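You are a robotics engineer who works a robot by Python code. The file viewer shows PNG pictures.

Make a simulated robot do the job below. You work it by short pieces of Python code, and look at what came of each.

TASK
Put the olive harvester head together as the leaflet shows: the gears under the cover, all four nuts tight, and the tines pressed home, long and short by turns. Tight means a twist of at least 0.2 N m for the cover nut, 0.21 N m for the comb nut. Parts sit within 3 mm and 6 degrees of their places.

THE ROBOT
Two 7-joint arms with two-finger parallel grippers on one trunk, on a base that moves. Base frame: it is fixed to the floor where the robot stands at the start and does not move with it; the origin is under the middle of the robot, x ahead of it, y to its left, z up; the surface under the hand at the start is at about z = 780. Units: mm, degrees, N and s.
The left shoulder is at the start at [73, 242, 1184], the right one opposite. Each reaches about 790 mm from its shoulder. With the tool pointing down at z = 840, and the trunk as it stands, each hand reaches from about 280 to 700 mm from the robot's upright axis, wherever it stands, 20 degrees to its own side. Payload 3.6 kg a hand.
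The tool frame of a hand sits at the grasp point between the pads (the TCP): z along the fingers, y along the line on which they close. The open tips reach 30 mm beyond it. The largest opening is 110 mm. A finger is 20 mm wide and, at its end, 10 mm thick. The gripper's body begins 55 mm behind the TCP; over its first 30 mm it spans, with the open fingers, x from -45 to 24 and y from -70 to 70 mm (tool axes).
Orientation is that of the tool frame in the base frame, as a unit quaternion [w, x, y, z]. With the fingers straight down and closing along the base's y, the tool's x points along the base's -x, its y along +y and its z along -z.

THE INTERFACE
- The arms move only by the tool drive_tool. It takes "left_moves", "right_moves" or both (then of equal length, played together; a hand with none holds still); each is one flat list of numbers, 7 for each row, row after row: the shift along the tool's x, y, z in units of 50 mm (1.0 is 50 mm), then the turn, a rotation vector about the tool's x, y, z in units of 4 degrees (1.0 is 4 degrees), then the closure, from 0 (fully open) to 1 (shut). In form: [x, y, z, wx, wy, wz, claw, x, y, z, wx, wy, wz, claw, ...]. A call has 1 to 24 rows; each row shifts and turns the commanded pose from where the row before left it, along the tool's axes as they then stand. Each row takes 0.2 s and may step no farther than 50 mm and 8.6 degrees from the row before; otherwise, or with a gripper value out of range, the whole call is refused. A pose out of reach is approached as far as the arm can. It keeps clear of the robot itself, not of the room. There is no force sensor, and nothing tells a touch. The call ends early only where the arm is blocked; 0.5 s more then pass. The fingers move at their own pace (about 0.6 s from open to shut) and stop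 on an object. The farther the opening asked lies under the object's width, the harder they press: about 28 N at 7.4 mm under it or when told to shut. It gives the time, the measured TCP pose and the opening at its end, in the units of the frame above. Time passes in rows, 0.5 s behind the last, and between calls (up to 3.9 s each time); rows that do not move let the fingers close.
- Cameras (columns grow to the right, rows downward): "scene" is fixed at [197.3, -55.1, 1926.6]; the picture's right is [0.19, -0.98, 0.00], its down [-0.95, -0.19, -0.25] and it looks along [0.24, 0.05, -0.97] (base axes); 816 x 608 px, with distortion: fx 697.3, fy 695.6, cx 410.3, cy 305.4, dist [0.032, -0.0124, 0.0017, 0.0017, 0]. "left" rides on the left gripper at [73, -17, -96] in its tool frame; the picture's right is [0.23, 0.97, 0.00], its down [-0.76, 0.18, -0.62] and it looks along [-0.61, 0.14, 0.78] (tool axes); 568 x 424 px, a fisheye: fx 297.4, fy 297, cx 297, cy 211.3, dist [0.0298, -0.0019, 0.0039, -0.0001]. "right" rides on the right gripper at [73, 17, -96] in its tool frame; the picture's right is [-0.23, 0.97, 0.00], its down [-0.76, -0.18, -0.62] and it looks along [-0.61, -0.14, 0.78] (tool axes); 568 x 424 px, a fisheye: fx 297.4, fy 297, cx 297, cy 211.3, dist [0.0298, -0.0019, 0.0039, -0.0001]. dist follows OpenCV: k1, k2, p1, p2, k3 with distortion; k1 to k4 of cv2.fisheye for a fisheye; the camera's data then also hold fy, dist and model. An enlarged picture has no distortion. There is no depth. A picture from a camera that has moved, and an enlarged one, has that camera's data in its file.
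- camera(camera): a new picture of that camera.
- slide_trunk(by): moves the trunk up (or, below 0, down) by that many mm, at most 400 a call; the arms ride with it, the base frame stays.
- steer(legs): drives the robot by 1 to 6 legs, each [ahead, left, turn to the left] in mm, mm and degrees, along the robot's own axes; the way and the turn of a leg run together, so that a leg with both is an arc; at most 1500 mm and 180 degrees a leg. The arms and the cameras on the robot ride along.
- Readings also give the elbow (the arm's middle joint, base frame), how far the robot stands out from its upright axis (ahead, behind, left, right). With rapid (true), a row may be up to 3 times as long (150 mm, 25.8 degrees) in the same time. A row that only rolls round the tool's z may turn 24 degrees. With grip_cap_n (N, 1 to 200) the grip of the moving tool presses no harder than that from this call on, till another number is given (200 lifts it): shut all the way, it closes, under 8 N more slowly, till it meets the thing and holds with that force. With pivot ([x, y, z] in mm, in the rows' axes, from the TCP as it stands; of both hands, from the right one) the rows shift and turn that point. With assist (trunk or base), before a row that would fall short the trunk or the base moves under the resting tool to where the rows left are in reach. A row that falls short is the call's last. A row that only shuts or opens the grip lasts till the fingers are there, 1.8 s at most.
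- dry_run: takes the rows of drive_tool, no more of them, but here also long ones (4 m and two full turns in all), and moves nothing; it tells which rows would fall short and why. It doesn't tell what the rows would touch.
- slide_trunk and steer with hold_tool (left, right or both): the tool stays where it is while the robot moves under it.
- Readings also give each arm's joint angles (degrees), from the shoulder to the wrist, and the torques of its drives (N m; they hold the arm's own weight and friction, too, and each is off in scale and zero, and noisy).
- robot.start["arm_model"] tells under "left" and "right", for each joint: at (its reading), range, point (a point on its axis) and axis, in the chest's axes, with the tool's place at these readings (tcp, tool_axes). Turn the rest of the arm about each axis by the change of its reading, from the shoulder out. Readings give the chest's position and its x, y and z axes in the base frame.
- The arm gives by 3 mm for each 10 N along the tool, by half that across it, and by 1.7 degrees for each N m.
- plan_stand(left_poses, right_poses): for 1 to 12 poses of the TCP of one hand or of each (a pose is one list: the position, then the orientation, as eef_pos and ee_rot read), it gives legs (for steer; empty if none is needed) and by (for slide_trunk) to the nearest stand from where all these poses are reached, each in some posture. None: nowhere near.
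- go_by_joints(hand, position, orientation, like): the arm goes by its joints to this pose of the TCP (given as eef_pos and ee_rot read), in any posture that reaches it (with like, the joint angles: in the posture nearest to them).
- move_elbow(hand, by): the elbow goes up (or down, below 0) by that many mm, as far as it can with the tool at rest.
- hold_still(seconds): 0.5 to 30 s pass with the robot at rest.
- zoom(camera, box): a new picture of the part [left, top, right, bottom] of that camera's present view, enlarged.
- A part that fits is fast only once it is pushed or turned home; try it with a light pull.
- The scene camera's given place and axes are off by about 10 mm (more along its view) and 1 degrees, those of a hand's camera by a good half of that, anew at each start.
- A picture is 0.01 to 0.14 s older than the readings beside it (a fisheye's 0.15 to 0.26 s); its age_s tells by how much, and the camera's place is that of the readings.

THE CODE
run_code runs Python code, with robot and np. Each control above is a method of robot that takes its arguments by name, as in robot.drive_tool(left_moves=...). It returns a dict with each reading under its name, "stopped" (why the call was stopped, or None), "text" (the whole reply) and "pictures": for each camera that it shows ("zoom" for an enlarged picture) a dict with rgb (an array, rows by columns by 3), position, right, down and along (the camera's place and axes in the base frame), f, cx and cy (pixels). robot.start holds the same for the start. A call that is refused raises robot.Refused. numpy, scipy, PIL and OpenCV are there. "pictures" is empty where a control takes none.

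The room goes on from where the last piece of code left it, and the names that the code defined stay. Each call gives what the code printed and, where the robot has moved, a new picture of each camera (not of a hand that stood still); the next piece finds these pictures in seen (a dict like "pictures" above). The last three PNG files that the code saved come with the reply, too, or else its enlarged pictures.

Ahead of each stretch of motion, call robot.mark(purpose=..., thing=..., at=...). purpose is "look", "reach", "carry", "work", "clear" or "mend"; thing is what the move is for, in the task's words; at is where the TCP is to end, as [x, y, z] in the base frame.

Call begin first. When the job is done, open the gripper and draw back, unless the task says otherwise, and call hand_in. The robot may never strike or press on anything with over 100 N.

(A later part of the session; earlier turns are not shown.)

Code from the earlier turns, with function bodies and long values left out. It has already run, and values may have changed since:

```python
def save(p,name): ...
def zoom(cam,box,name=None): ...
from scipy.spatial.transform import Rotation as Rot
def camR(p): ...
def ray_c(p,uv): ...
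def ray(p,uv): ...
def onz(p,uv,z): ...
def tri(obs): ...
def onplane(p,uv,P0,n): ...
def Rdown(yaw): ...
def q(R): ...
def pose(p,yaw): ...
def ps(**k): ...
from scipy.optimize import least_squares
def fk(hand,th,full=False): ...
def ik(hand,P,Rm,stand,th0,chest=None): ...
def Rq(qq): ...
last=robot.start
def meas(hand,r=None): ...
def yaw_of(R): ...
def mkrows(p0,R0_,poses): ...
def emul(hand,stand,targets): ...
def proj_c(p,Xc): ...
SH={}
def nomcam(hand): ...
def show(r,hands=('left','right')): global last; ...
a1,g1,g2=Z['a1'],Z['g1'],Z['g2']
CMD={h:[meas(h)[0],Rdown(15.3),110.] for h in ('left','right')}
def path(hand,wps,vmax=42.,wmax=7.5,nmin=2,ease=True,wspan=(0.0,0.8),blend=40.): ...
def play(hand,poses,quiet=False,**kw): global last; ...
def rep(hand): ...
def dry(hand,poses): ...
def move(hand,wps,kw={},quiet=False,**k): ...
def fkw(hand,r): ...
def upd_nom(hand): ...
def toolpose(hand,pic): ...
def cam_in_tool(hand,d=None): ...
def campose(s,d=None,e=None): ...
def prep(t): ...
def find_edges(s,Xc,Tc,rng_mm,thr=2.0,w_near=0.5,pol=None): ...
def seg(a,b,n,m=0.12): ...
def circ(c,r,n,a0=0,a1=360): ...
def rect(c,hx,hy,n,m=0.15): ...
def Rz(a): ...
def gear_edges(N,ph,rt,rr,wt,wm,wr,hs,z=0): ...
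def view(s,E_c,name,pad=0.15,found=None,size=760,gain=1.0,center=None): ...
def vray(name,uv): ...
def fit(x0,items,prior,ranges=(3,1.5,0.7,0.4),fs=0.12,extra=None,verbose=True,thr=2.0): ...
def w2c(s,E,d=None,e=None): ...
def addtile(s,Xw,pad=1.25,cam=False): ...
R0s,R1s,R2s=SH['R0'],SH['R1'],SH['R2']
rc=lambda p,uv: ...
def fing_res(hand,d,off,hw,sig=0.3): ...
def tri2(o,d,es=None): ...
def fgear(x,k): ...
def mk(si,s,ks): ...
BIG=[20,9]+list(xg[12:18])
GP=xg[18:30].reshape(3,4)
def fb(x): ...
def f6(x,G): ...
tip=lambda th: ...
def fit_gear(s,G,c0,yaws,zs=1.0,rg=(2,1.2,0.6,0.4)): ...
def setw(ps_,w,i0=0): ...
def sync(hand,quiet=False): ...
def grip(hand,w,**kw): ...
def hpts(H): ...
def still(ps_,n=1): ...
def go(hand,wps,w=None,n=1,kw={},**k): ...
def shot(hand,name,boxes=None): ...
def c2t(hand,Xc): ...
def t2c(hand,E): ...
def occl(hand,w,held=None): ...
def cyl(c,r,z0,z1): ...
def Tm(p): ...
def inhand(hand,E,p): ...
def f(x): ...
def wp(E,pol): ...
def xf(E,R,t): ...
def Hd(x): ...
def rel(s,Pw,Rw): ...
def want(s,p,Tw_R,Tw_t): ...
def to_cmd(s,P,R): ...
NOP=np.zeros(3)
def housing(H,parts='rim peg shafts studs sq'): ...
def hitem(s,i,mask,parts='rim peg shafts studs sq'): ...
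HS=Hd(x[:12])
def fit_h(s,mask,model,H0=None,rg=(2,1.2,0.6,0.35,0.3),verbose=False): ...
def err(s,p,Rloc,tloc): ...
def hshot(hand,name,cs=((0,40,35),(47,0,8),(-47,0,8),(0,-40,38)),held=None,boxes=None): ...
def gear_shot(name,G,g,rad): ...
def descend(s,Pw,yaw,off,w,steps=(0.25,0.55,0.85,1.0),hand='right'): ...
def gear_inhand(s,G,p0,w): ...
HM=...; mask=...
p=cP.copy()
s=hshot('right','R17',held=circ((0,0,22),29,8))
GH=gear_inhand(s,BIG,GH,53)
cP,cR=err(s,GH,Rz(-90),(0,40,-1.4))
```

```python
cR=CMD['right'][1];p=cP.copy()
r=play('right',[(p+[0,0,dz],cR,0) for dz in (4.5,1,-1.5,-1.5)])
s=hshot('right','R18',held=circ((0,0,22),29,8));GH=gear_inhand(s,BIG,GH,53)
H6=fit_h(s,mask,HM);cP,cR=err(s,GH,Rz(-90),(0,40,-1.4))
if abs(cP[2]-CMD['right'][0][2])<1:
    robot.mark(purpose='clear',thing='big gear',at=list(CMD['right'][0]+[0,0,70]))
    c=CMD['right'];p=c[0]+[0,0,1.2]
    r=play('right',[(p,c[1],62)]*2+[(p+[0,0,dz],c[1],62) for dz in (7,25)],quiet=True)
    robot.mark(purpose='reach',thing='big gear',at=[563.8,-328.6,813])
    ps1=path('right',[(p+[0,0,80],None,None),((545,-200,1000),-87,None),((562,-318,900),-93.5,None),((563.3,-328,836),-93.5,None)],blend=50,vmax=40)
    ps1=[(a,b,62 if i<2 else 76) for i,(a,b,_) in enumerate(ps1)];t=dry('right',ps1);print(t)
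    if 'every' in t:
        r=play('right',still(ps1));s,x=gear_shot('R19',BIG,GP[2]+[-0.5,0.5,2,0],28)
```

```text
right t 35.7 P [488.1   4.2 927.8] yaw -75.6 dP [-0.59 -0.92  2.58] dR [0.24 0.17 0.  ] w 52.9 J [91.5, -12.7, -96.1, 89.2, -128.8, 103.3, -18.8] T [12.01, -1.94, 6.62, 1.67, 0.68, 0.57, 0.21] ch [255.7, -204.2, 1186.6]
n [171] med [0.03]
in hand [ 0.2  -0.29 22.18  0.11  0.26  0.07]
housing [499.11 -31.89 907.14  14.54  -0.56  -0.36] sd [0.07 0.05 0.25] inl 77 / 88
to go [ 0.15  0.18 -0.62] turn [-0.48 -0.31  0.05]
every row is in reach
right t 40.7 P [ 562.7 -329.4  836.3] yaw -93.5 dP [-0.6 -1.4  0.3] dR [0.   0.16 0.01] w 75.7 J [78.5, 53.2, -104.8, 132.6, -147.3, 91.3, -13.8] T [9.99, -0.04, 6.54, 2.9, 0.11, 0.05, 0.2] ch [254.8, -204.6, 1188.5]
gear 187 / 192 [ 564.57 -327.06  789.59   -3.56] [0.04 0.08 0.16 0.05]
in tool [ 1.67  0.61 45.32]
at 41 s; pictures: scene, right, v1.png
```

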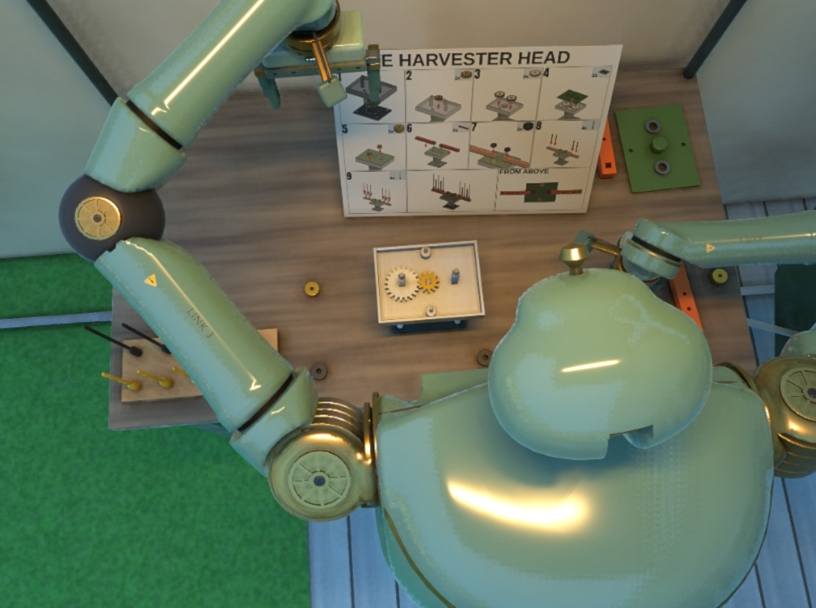

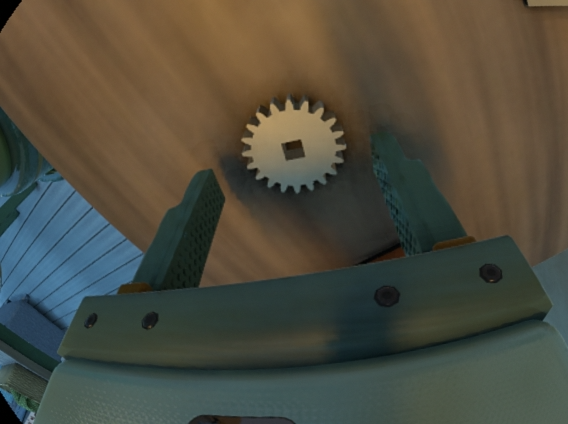

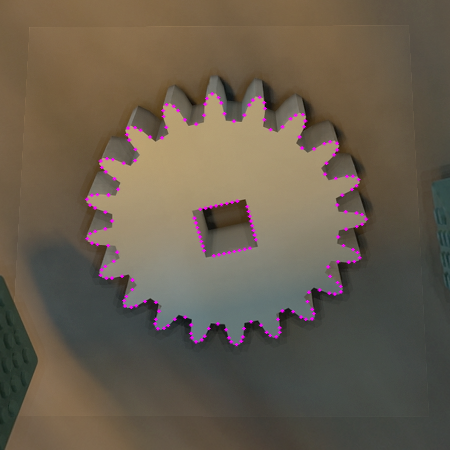

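```python
zoom('scene',[365,232,495,330],'h3')
r=play('right',descend(s,x[:3],x[3]-90,(0,0,22),76))
r=grip('right',0)
s=shot('right','R20',[[200,80,380,260]]);addtile(s,t2c('right',circ((0,0,22),29,8)),cam=True)
GH=gear_inhand(s,BIG,[0,0,22,0,0,0],last['right_grip_width'])
H6=np.array([498.6,-32.8,905.9,14.6,0,0])
if 51<last['right_grip_width']<56 and abs(GH[2]-22)<3:
    Rh,th=Tm(H6);tg=th+Rh@[0,-40,43.4+12+GH[2]+6];p=CMD['right'][0]
    robot.mark(purpose='carry',thing='big gear',at=list(th+Rh@[0,-40,21]))
    r=go('right',[(p+[-1,4,80],None,None),((545,-215,1003),-82,None),((515,-100,1003),-76,None),(tg,-75.4,None)],blend=60)
    s=hshot('right','R21',held=circ((0,0,22),29,8));GH=gear_inhand(s,BIG,GH,53)
    H6=fit_h(s,mask,HM,rg=(3,2,1.2,0.6,0.35,0.3));cP,cR=err(s,GH,Rz(-90),(0,-40,43.4+12))
    view(s,w2c(s,xf(HM,*Tm(H6))),'v1',pad=0.0,size=800,found=s['obs'][1])
```

```text
right t 41.8 P [ 562.8 -328.5  812.5] yaw -93.7 dP [-1.14 -2.09 -0.18] dR [-0.18  0.11  0.07] w 75.7 J [75.7, 52.0, -105.6, 129.8, -149.5, 89.0, -12.8] T [10.36, 1.01, 6.69, 3.49, 0.05, -0.06, 0.16] ch [254.8, -204.6, 1188.5]
right t 42.8 P [ 562.5 -328.5  812.9] yaw -93.7 dP [-1.44 -2.09  0.22] dR [-0.18  0.11  0.07] w 52.9 J [75.7, 52.0, -105.6, 129.9, -149.5, 89.1, -12.8] T [9.72, 1.37, 6.35, 3.08, 0.14, -0.06, 0.13] ch [254.7, -204.6, 1188.5]
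n [186] med [0.02]
in hand [-0.77 -0.28 23.19  0.01  0.16  0.09]
right t 45.6 P [506.4 -73.1 991.9] yaw -75.4 dP [-2.28 -1.59  1.41] dR [-0.14 -0.18  0.03] w 52.9 J [98.0, 1.7, -90.0, 108.7, -126.1, 109.9, -17.8] T [13.32, -0.62, 8.98, 0.57, 0.09, -0.08, 0.19] ch [255.0, -204.1, 1186.3]
n [188] med [0.03]
in hand [-0.84 -0.29 23.35 -0.01  0.08  0.13]
housing [499.42 -31.98 906.33  14.64   0.11  -0.08] sd [0.03 0.04 0.1 ] inl 139 / 150
to go [ 2.03  1.29 -6.54] turn [-0.02  0.1  -0.08]
at 46 s; pictures: scene, right, h3.png, v1.png
```

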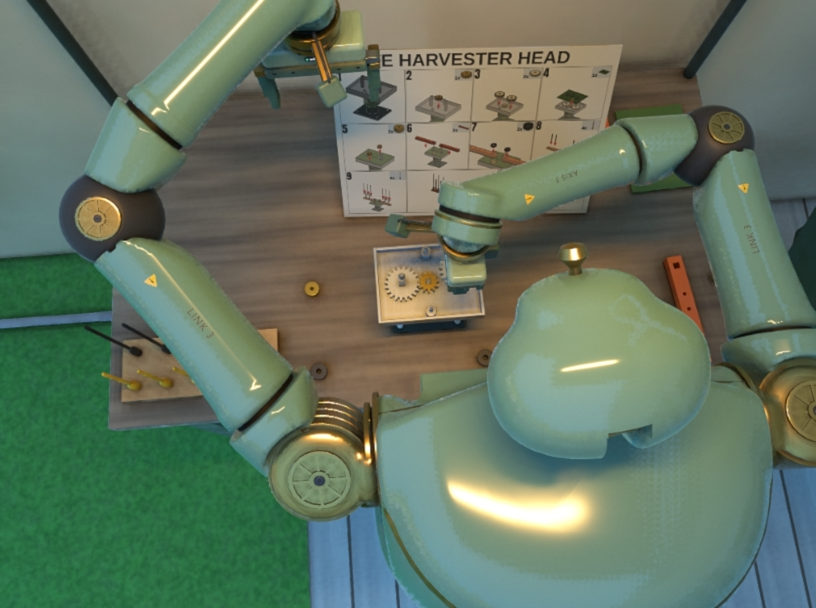

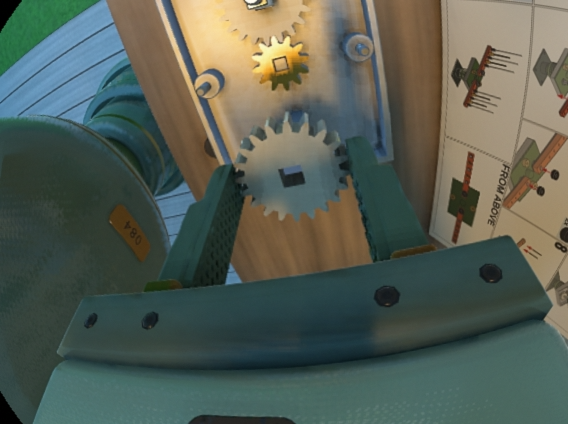

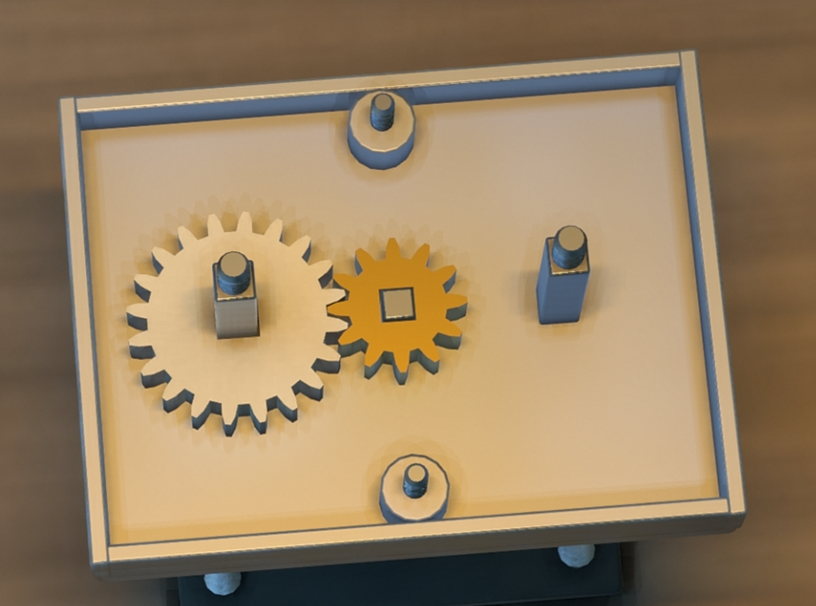

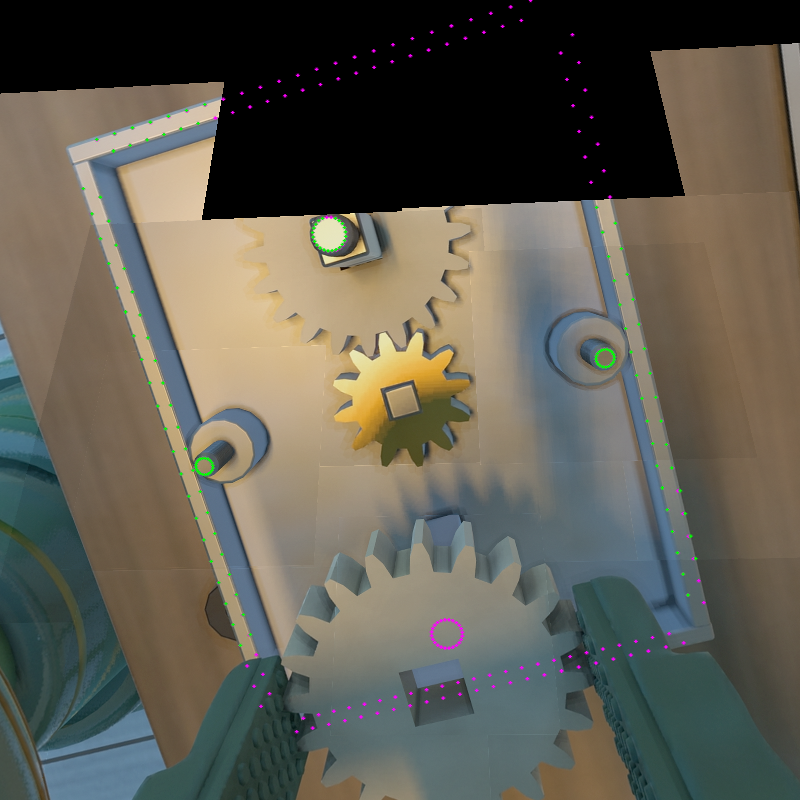

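```python
r=play('right',[(cP+[0,0,dz],cR,0) for dz in (3.5,1,-4,-9,-12,-12)])
s=hshot('right','R22',held=circ((0,0,22),29,8));GH=gear_inhand(s,BIG,GH,53)
H6=fit_h(s,mask,HM);cP,cR=err(s,GH,Rz(-90),(0,-40,29.7+12))
d=cP-CMD['right'][0]
if -3<d[2]<0.3 and np.hypot(*d[:2])<2:
    cR=CMD['right'][1]
    r=play('right',[(cP+[0,0,dz],cR,0) for dz in (0.9,0,-1.5,-3,-3)])
    s=hshot('right','R23',held=circ((0,0,22),29,8));GH=gear_inhand(s,BIG,GH,53)
    H6=fit_h(s,mask,HM);cP,cR=err(s,GH,Rz(-90),(0,-40,29.7+12))
view(s,inhand('right',gear_edges(*BIG),GH),'v1',pad=0.2,size=500)
```

```text
right t 46.8 P [509.  -68.6 972.9] yaw -75.4 dP [-1.71  1.62  0.95] dR [-0.12 -0.28  0.11] w 52.9 J [96.2, 1.8, -91.9, 107.9, -127.5, 108.0, -17.7] T [13.31, -0.81, 8.86, 0.39, 0.09, -0.08, 0.16] ch [255.1, -203.8, 1186.2]
n [187] med [0.03]
in hand [-0.86 -0.3  23.39  0.02  0.07  0.08]
housing [500.24 -32.04 904.38  14.62  -0.01  -0.15] sd [0.03 0.04 0.09] inl 137 / 147
to go [-0.79  0.06 -3.57] turn [-0.    0.09 -0.11]
at 47 s; pictures: scene, right, v1.png
```

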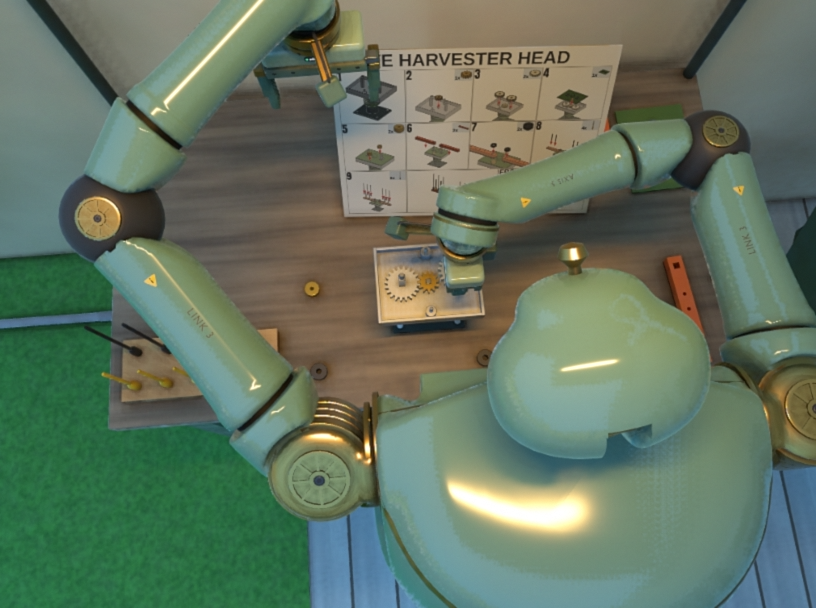

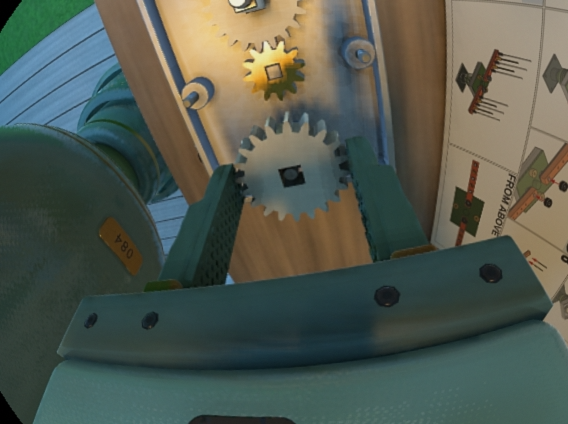

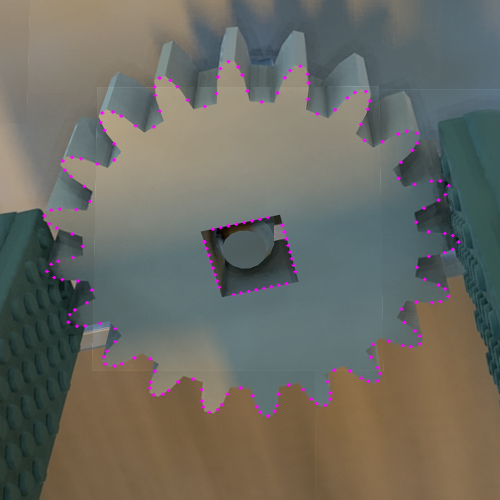

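```python
cR=CMD['right'][1]
r=play('right',[(cP+[0,0,dz],cR,0) for dz in (1.8,0,-1.5,-3,-3)])
s=hshot('right','R23',held=circ((0,0,22),29,8));GH=gear_inhand(s,BIG,GH,53)
H6=fit_h(s,mask,HM);cP,cR=err(s,GH,Rz(-90),(0,-40,29.7+12))
d=cP-CMD['right'][0]
if d[2]>1.5:
    p=cP.copy();cR=CMD['right'][1]
    r=play('right',[(p+[0,0,-dz],cR,0) for dz in (7,14,21,27,30.5,33,34.5,34.5)])
    s=hshot('right','R24',held=circ((0,0,22),29,8));GH=gear_inhand(s,BIG,GH,53)
    H6=fit_h(s,mask,HM);cP,cR=err(s,GH,Rz(-90),(0,-40,-1.4))
view(s,inhand('right',gear_edges(*BIG),GH),'v1',pad=0.7,size=600)
```

```text
right t 47.9 P [507.1 -70.8 967.9] yaw -75.4 dP [-2.82 -0.65  2.51] dR [-0.14 -0.12  0.11] w 52.9 J [95.6, 1.6, -92.4, 107.8, -127.8, 107.6, -17.4] T [14.16, -1.24, 8.87, -0.01, -0.22, -0.16, 0.1] ch [254.9, -203.9, 1186.2]
n [182] med [0.03]
in hand [-0.82 -0.3  23.35  0.02  0.11  0.08]
housing [499.57 -33.16 904.35  14.61  -0.02  -0.07] sd [0.03 0.04 0.07] inl 154 / 167
to go [-0.19 -0.08  3.24] turn [-0.01  0.06 -0.14]
right t 49.6 P [508.9 -70.7 935.5] yaw -75.5 dP [-0.83 -0.47  1.37] dR [-0.14 -0.12  0.02] w 52.9 J [92.4, 1.6, -95.6, 106.9, -130.3, 104.5, -16.3] T [13.64, -1.96, 8.36, 0.35, -0.27, -0.25, 0.09] ch [254.9, -203.9, 1186.3]
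n [165] med [0.03]
in hand [-0.84 -0.29 23.39  0.07  0.2  -0.  ]
housing [500.67 -33.45 905.34  14.57  -0.11  -0.08] sd [0.03 0.05 0.06] inl 137 / 156
to go [-0.18 -0.08 -8.32] turn [-0.    0.2  -0.16]
at 50 s; pictures: scene, right, v1.png
```

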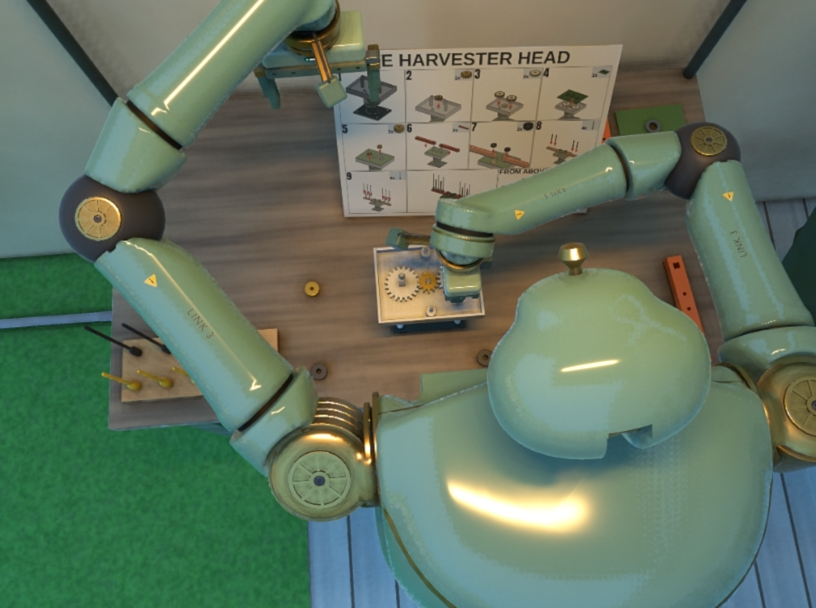

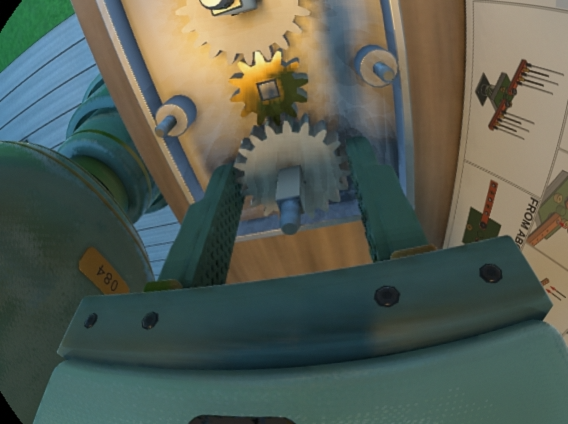

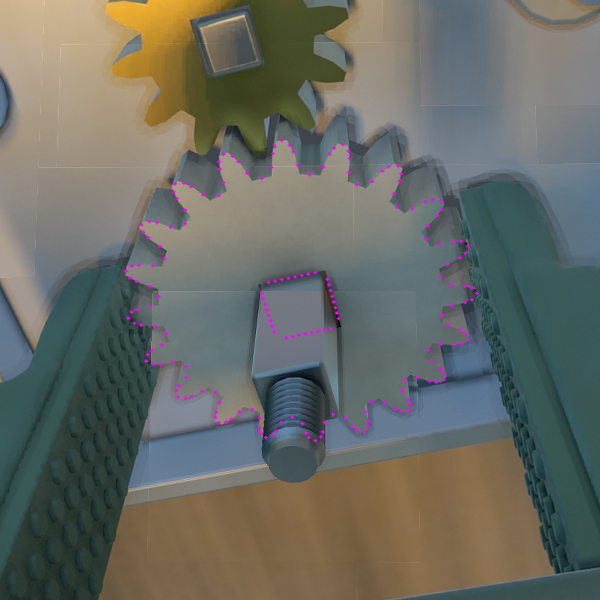

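```python
cR=CMD['right'][1];p=cP.copy()
r=play('right',[(p+[0,0,dz],cR,0) for dz in (4.5,1,-1.3,-1.3)])
s=hshot('right','R25',held=circ((0,0,22),29,8));GH=gear_inhand(s,BIG,GH,53)
H6=fit_h(s,mask,HM);cP,cR=err(s,GH,Rz(-90),(0,-40,-1.4))
# cover frame: x along its short side, y along its long side, z=0 on the plate's top
CV=dict(ax=60,ay=80,rk=11,zk=15,ro=11,ri=7.3,zr=4,rh=3.5,bx=47.2)
def cover(C,parts='plate ring hole knob'):
    E=[]
    if 'plate' in parts: E+=[wp(rect((0,0,0),C['ax'],C['ay'],20,0.06),NOP)]
    for sg in (1,-1):
        if 'ring' in parts: E+=[wp(circ((0,sg*40,C['zr']),C['ro'],24),NOP),wp(circ((0,sg*40,C['zr']),C['ri'],24),NOP)]
        if 'hole' in parts: E+=[wp(circ((sg*C['bx'],0,0),C['rh'],16),NOP)]
    if 'knob' in parts: E+=[wp(circ((0,0,C['zk']),C['rk'],24),NOP)]
    return np.vstack(E)
s12=SH['R12f']
Ps=[];
for uv in [(303,84),(72,144),(216,391),(415,350),(339,233.5),(171,274)]:
    R_,t_=campose(R1s);d=R_@rc(g2,uv);Ps.append(t_+d*(780.2-t_[2])/d[2])
Ps=np.array(Ps);print(Ps,np.linalg.norm(Ps[:4]-np.roll(Ps[:4],1,0),axis=1))
dd=(Ps[3]-Ps[0]+Ps[2]-Ps[1]);C6=np.r_[Ps[:4].mean(0),np.degrees(np.arctan2(dd[1],dd[0]))-90,0,0];print(C6)
view(R1s,w2c(R1s,xf(cover(CV),*Tm(C6))),'v1',pad=0.05,size=800);view(s12,w2c(s12,xf(cover(CV),*Tm(C6))),'v2',pad=0.0,size=900)
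```

```text
right t 50.8 P [508.5 -71.2 928.1] yaw -75.4 dP [-1.04 -0.89  3.59] dR [ 0.02 -0.1   0.11] w 52.9 J [91.7, 1.6, -96.2, 106.8, -130.9, 103.8, -16.0] T [10.3, -1.32, 6.05, 1.5, 0.37, -0.1, 0.07] ch [254.8, -203.7, 1186.3]
n [165] med [0.03]
in hand [-0.82 -0.27 23.35  0.07  0.18  0.05]
housing [499.26 -32.84 905.47  14.55  -0.15  -0.03] sd [0.03 0.05 0.06] inl 140 / 155
to go [ 0.07 -0.02 -0.48] turn [-0.11  0.14 -0.16]
[[ 758.09 -352.37  780.2 ]
 [ 791.97 -467.26  780.2 ]
 [ 944.49 -421.37  780.2 ]
 [ 911.75 -306.85  780.2 ]
 [ 838.34 -342.48  780.2 ]
 [ 865.63 -432.79  780.2 ]] [160.27 119.78 159.27 119.11]
[ 851.58 -386.96  780.2   -73.38    0.      0.  ]
at 51 s; pictures: scene, right, v1.png, v2.png
```

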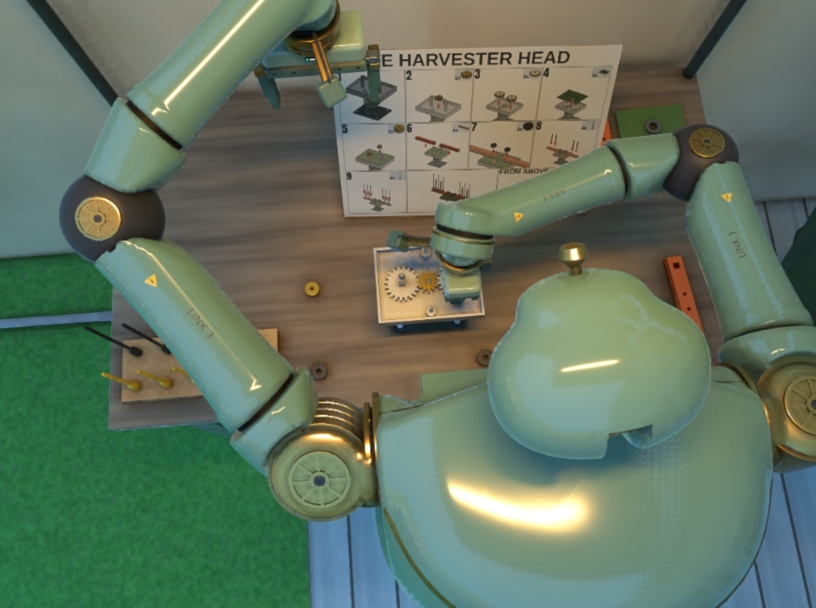

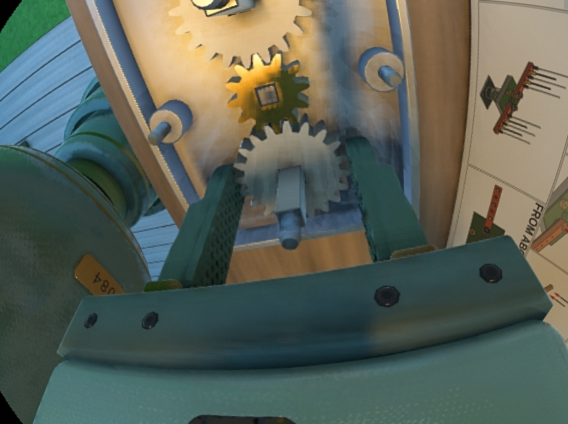

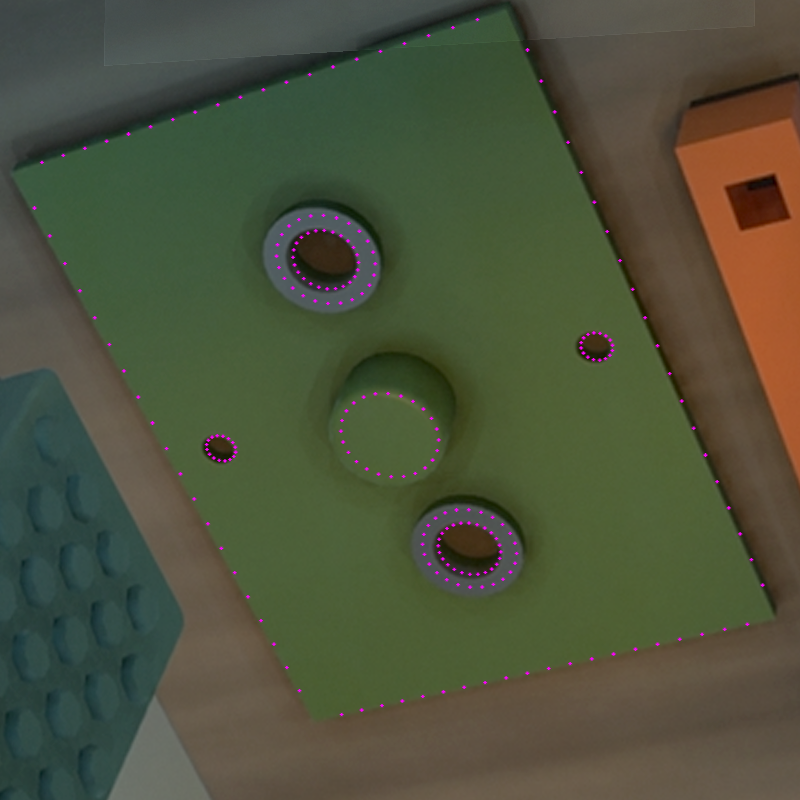

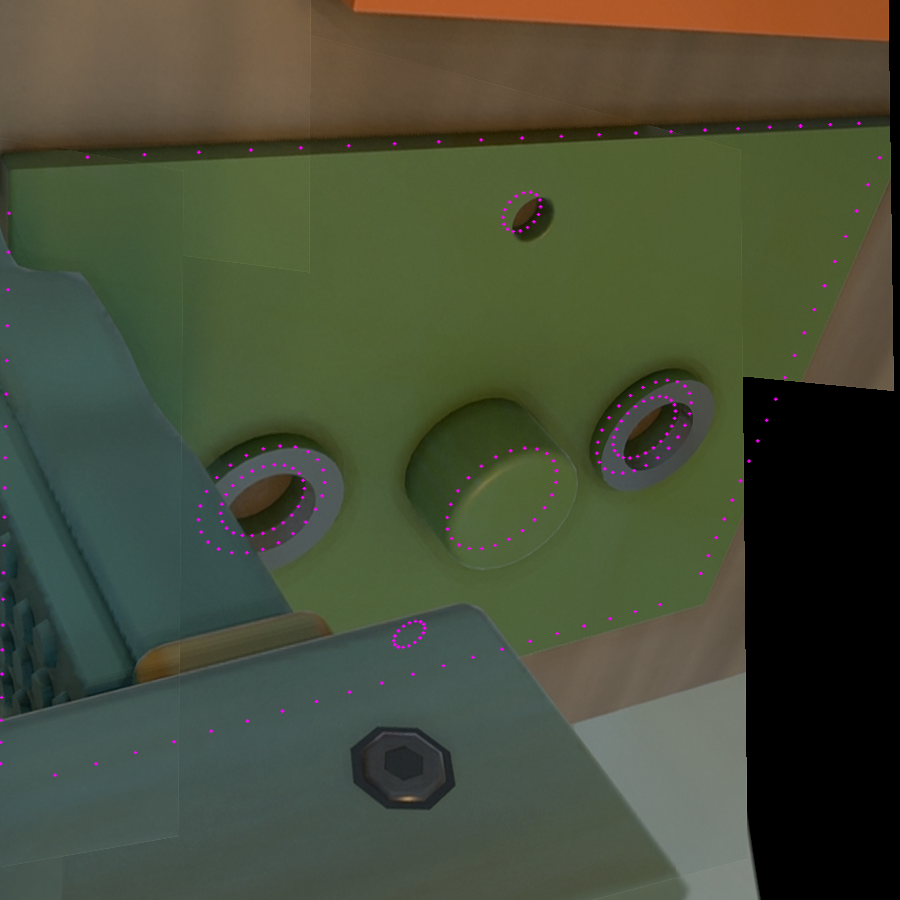

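```python
robot.mark(purpose='clear',thing='big gear',at=list(CMD['right'][0]+[0,0,70]))
c=CMD['right'];p=c[0]+[0,0,1.2]
r=play('right',[(p,c[1],62)]*2+[(p+[0,0,dz],c[1],62) for dz in (7,25)],quiet=True)
CMD['right'][0]=CMD['right'][0]+[-1.3,-0.5,1];p=p+[-1.3,-0.5,1]
robot.mark(purpose='reach',thing='cover',at=[851.6,-387,819])
ps1=path('right',[(p+[0,0,80],None,None),((670,-340,990),-74,None),((800,-402,920),-73.4,None),((851.6,-387,848),-73.4,None)],blend=60,vmax=42)
ps1=[(a,b,62 if i<2 else 44) for i,(a,b,_) in enumerate(ps1)];t=dry('right',ps1);print(t)
if 'every' in t:
    r=play('right',still(ps1));s=shot('right','R26')
    CV.update(rk=13.3,zk=16,ro=13,ri=8,rh=3.6);C6[2]=782
    view(s,w2c(s,xf(cover(CV),*Tm(C6))),'v1',pad=0.0,size=1000)
```

```text
every row is in reach
right t 56.1 P [ 853.9 -386.   848. ] yaw -73.3 dP [2.3 1.  0. ] dR [0.05 0.25 0.07] w 43.9 J [87.6, 40.7, -99.1, 65.1, -115.4, 85.3, -91.1] T [17.18, 0.17, 7.87, 0.18, 0.1, -0.1, 0.19] ch [257.3, -204.3, 1185.0]
at 56 s; pictures: scene, right, v1.png
```

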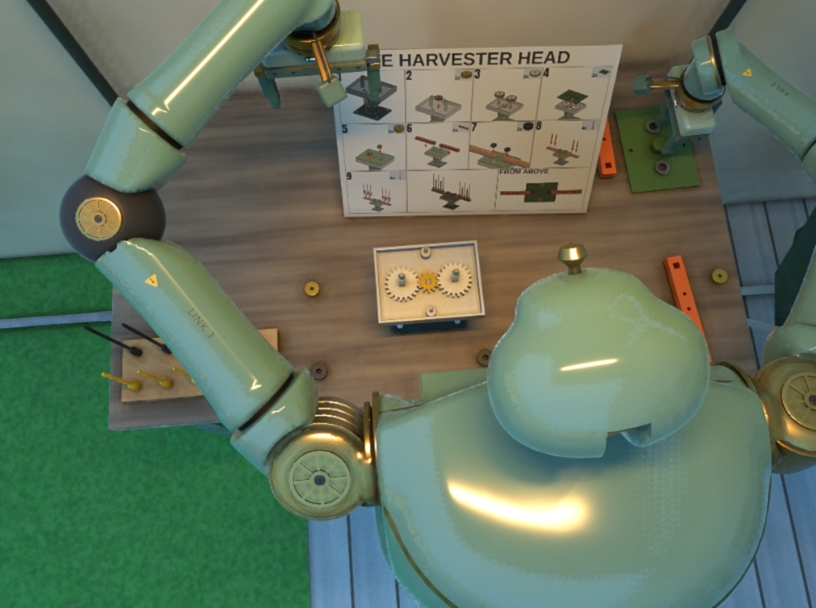

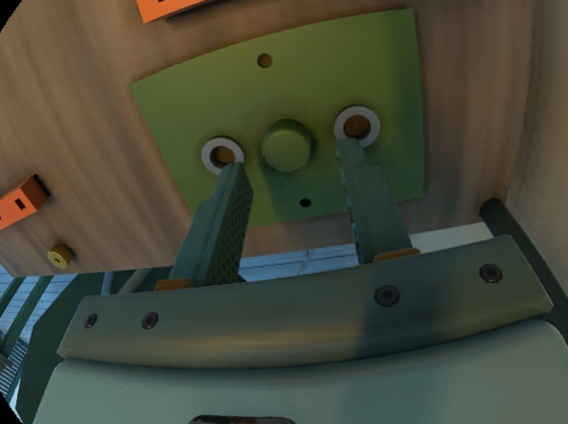

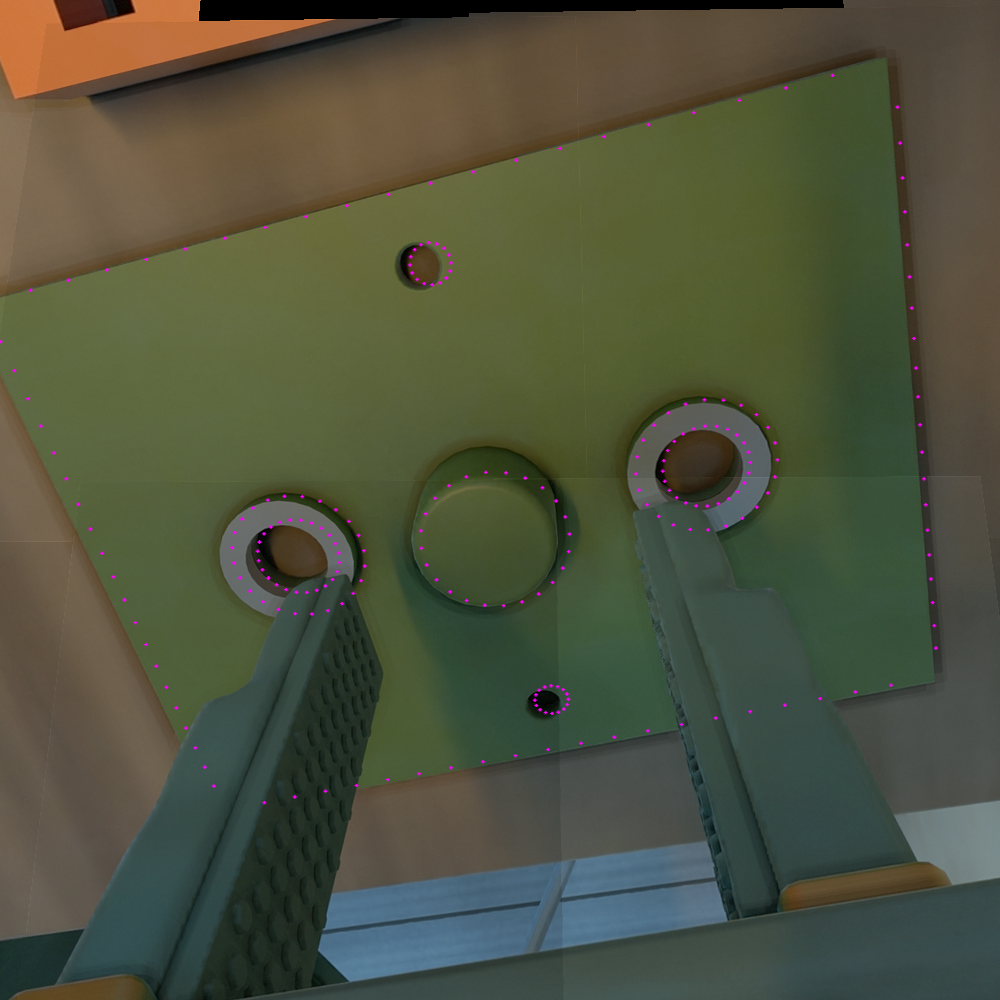

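```python
s=SH['R26'];mask=occl('right',44);ck=['ax','ay','ro','ri','zr','rh','bx']
def Cd(x): C=dict(CV);C.update(zip(ck,x));return C
x,sd,_=fit(C6,[(s,lambda x:w2c(s,xf(cover(CV,'plate hole'),*Tm(x))),mask)],[3,3,3,1,.3,.3],ranges=(3.5,2,1,0.6));print(x)
x,sd,obs=fit(np.r_[x,[CV[k] for k in ck]],[(s,lambda x:w2c(s,xf(cover(Cd(x[6:]),'plate hole ring'),*Tm(x[:6]))),mask)],[3,3,3,1,.3,.3,0.3,0.3,0.5,0.5,1,0.5,0.03],ranges=(1,0.6,0.4,0.3))
print(x[:6],dict(zip(ck,x[6:].round(2).tolist())),sd);C6=x[:6].copy();CV=Cd(x[6:])
x,sd,_=fit([13,17],[(s,lambda x:w2c(s,xf(np.vstack([circ((0,0,x[1]),x[0],20,-60,110),circ((0,0,0),x[0],10,150,240)]),*Tm(C6))))],[1,2],ranges=(1,0.6,0.4));print(x,sd);CV.update(rk=x[0],zk=x[1])
view(s,w2c(s,xf(cover(CV),*Tm(C6))),'v1',pad=-0.3,size=900)
P,R=toolpose('right',s['base']);print(R.T@(C6[:3]-P))
```

```text
n [98] med [0.02]
[ 849.84 -387.04  783.97  -73.21    0.05   -0.14]
n [166] med [0.02]
[ 849.78 -387.02  784.06  -73.2     0.11   -0.23] {'ax': 59.99, 'ay': 79.98, 'ro': 13.0, 'ri': 7.93, 'zr': 4.32, 'rh': 3.68, 'bx': 47.19} [0.04 0.08 0.22 0.04 0.15 0.08 0.08 0.12 0.05 0.05 0.19 0.06 0.03]
n [30] med [0.02]
[12.85 15.03] [0.06 0.18]
[ 0.53 -3.46 63.72]
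at 56 s; pictures: v1.png
```

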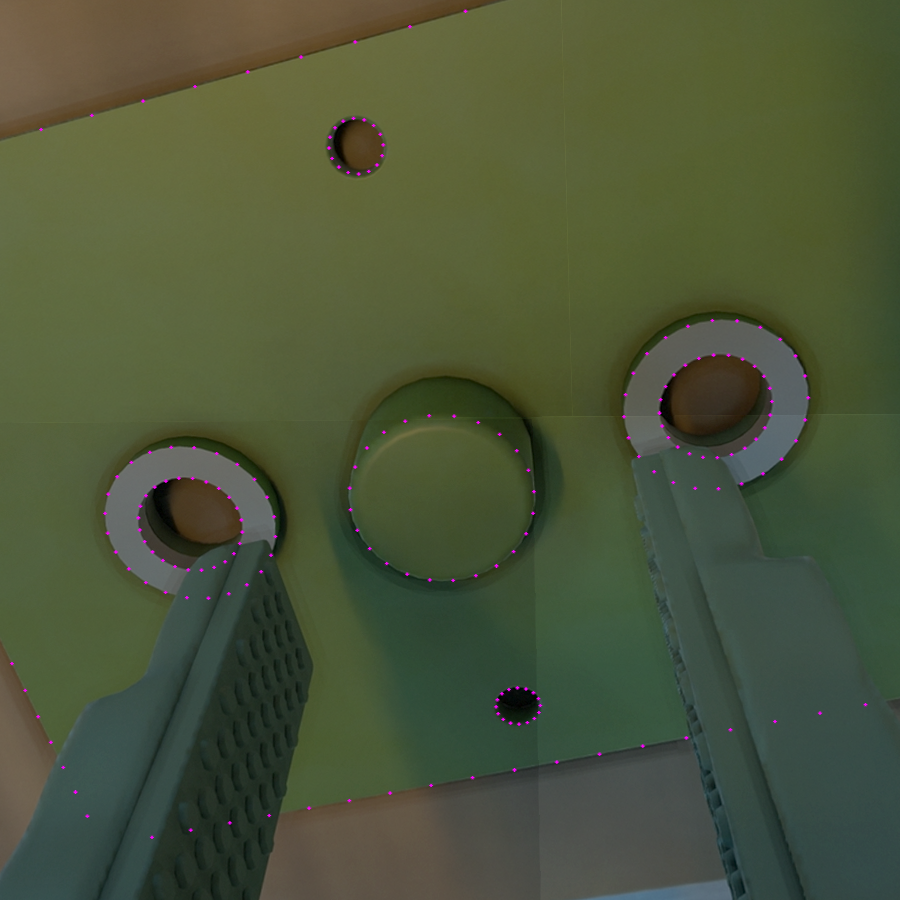

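```python
r=play('right',descend(s,C6[:3],C6[3],(0,0,35.8),36,steps=(0.15,0.35,0.6,0.85,1.0)))
r=grip('right',0)
s=shot('right','R27');CM=cover(CV,'plate hole ring')
def part_inhand(s,M,p0,w,pr=(2,2,2,2,1.5,1.5),rg=(2.5,1.5,0.8,0.4,0.3),held=None):
    h=s['hand'];x,sd,obs=fit(p0,[(s,lambda x:inhand(h,M,x),occl(h,w,held))],pr,ranges=rg);print('in hand',x,sd);s['obs_h']=obs[0];return x
CH=part_inhand(s,CM,[0,0,35.8,0,0,0],26,held=cyl((0,0),13.5,20,36))
if 22<last['right_grip_width']<27:
    H6=np.array([499.0,-32.8,905.6,14.6,0,0]);Rh,th=Tm(H6)
    tg=th+[0,0,43.4+4+CH[2]+7]-Rdown(14.6).apply([CH[0],CH[1],0]);p=CMD['right'][0]
    robot.mark(purpose='carry',thing='cover',at=list(th+[0,0,40]))
    r=go('right',[(p+[-2,-1,25],None,None),((815,-405,905),-68,None),((670,-338,1000),-35,None),((530,-95,1003),8,None),(tg,14.6-CH[3],None)],blend=60,vmax=40)
    s=shot('right','R28');CH=part_inhand(s,CM,CH,26,held=cyl((0,0),13.5,20,36))
    view(s,np.vstack([w2c(s,xf(housing(HS),*Tm(H6))),inhand('right',CM,CH)]),'v1',pad=0.0,size=1000)
```

```text
right t 57.4 P [ 849.2 -388.   820.3] yaw -73.2 dP [ 1.21 -0.6   0.22] dR [-0.16  0.43  0.3 ] w 36.0 J [84.5, 39.7, -99.1, 63.6, -115.8, 82.1, -89.8] T [17.05, 0.71, 7.74, 0.3, 0.11, -0.08, 0.15] ch [257.4, -204.2, 1184.9]
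right t 58.0 P [ 848.7 -386.8  821.9] yaw -73.2 dP [0.71 0.6  1.82] dR [-0.27  0.09  0.3 ] w 24.8 J [84.5, 40.1, -99.0, 64.5, -116.0, 81.8, -89.2] T [17.19, -0.05, 7.62, 0.12, 0.14, -0.07, 0.05] ch [257.4, -204.2, 1184.9]
n [170] med [0.03]
in hand [ 0.64 -0.16 36.42 -0.09  0.07  0.38] [0.04 0.04 0.06 0.04 0.07 0.08]
right t 62.1 P [501.5 -35.1 996.4] yaw 14.9 dP [ 1.92 -2.61 -0.02] dR [-0.27  0.31  0.24] w 24.8 J [106.1, -5.3, -95.3, 99.9, -114.0, 99.8, -106.0] T [14.63, 0.44, 9.45, -0.48, 0.2, -0.1, 0.14] ch [257.4, -204.2, 1184.7]
n [168] med [0.04]
in hand [ 0.69 -0.15 36.44 -0.14  0.05  0.44] [0.05 0.04 0.06 0.04 0.07 0.08]
at 62 s; pictures: scene, right, v1.png
```

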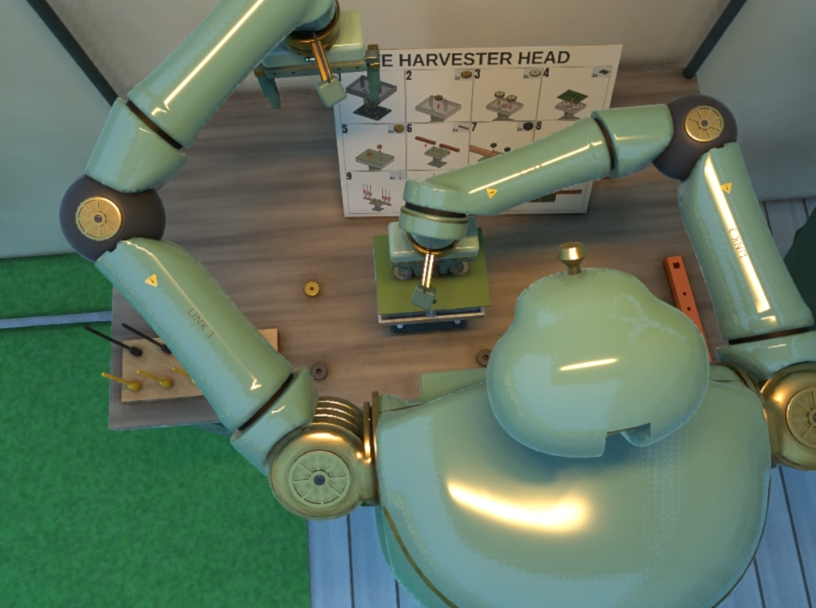

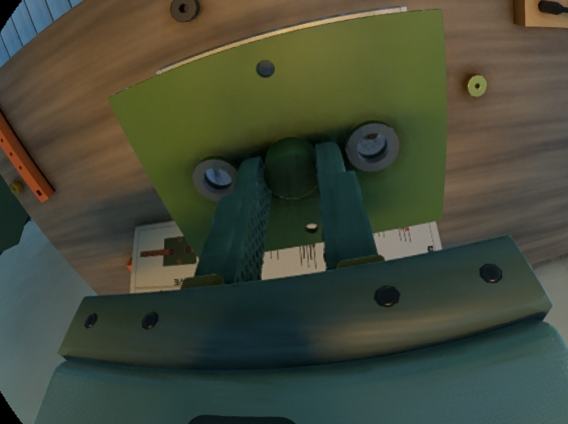

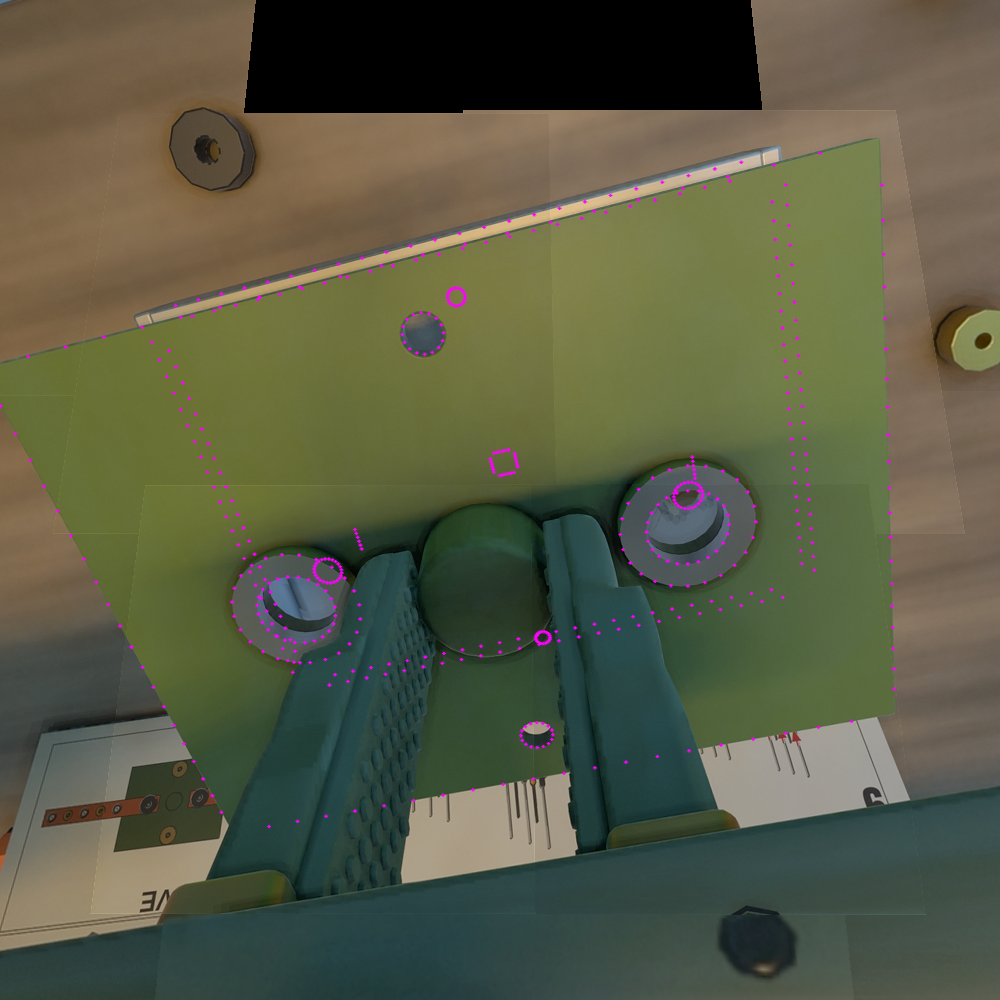

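```python
s=SH['R28']
def f(x):
    R,t=Tm(np.r_[x,0,0]);return np.r_[np.concatenate([np.cross(w2c(s,np.r_[R@P+t,0,0,1][None])[0,:3],vray('v1',uv)) for P,uv in [((-60,-80,-0.3),(134,315)),((-60,80,-0.3),(780,147))]])/0.2,(x[2]-905.6)/1]
sol=least_squares(f,H6[:4]);print(sol.x,sol.fun);s['H']=np.r_[sol.x,0,0]
cP,cR=err(s,CH,np.eye(3),(0,0,43.4+4))
cR=Rot.from_rotvec(np.radians([0.1,-0.1,0]))*cR
if np.hypot(*(cP-CMD['right'][0])[:2])<6:
    r=play('right',[(cP+[0,0,dz],cR,0) for dz in (4,1,-4,-9,-11.5,-11.5)])
    H6=s['H'].copy();s=hshot('right','R29');CH=part_inhand(s,CM,CH,26,held=cyl((0,0),13.5,20,36))
    view(s,np.vstack([w2c(s,xf(housing(HS,'shafts rim'),*Tm(H6))),inhand('right',CM,CH)]),'v1',pad=-0.15,size=1000)
```

```text
[499.15 -33.47 905.89  14.93] [-0.02 -0.06 -0.04  0.02  0.06  0.04  0.29]
to go [-1.14  2.41 -5.93] turn [ 0.34 -0.71  0.07]
right t 63.5 P [498.2 -30.7 980.2] yaw 14.9 dP [-0.24 -0.62  1.2 ] dR [-0.14  0.27  0.19] w 24.8 J [104.5, -6.2, -97.0, 99.9, -116.0, 97.8, -104.0] T [13.76, -0.34, 9.24, 0.12, 0.04, -0.04, 0.22] ch [257.3, -204.0, 1184.7]
n [172] med [0.03]
in hand [ 0.61 -0.15 36.49 -0.09  0.07  0.49] [0.04 0.04 0.05 0.04 0.06 0.08]
at 64 s; pictures: scene, right, v1.png
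```

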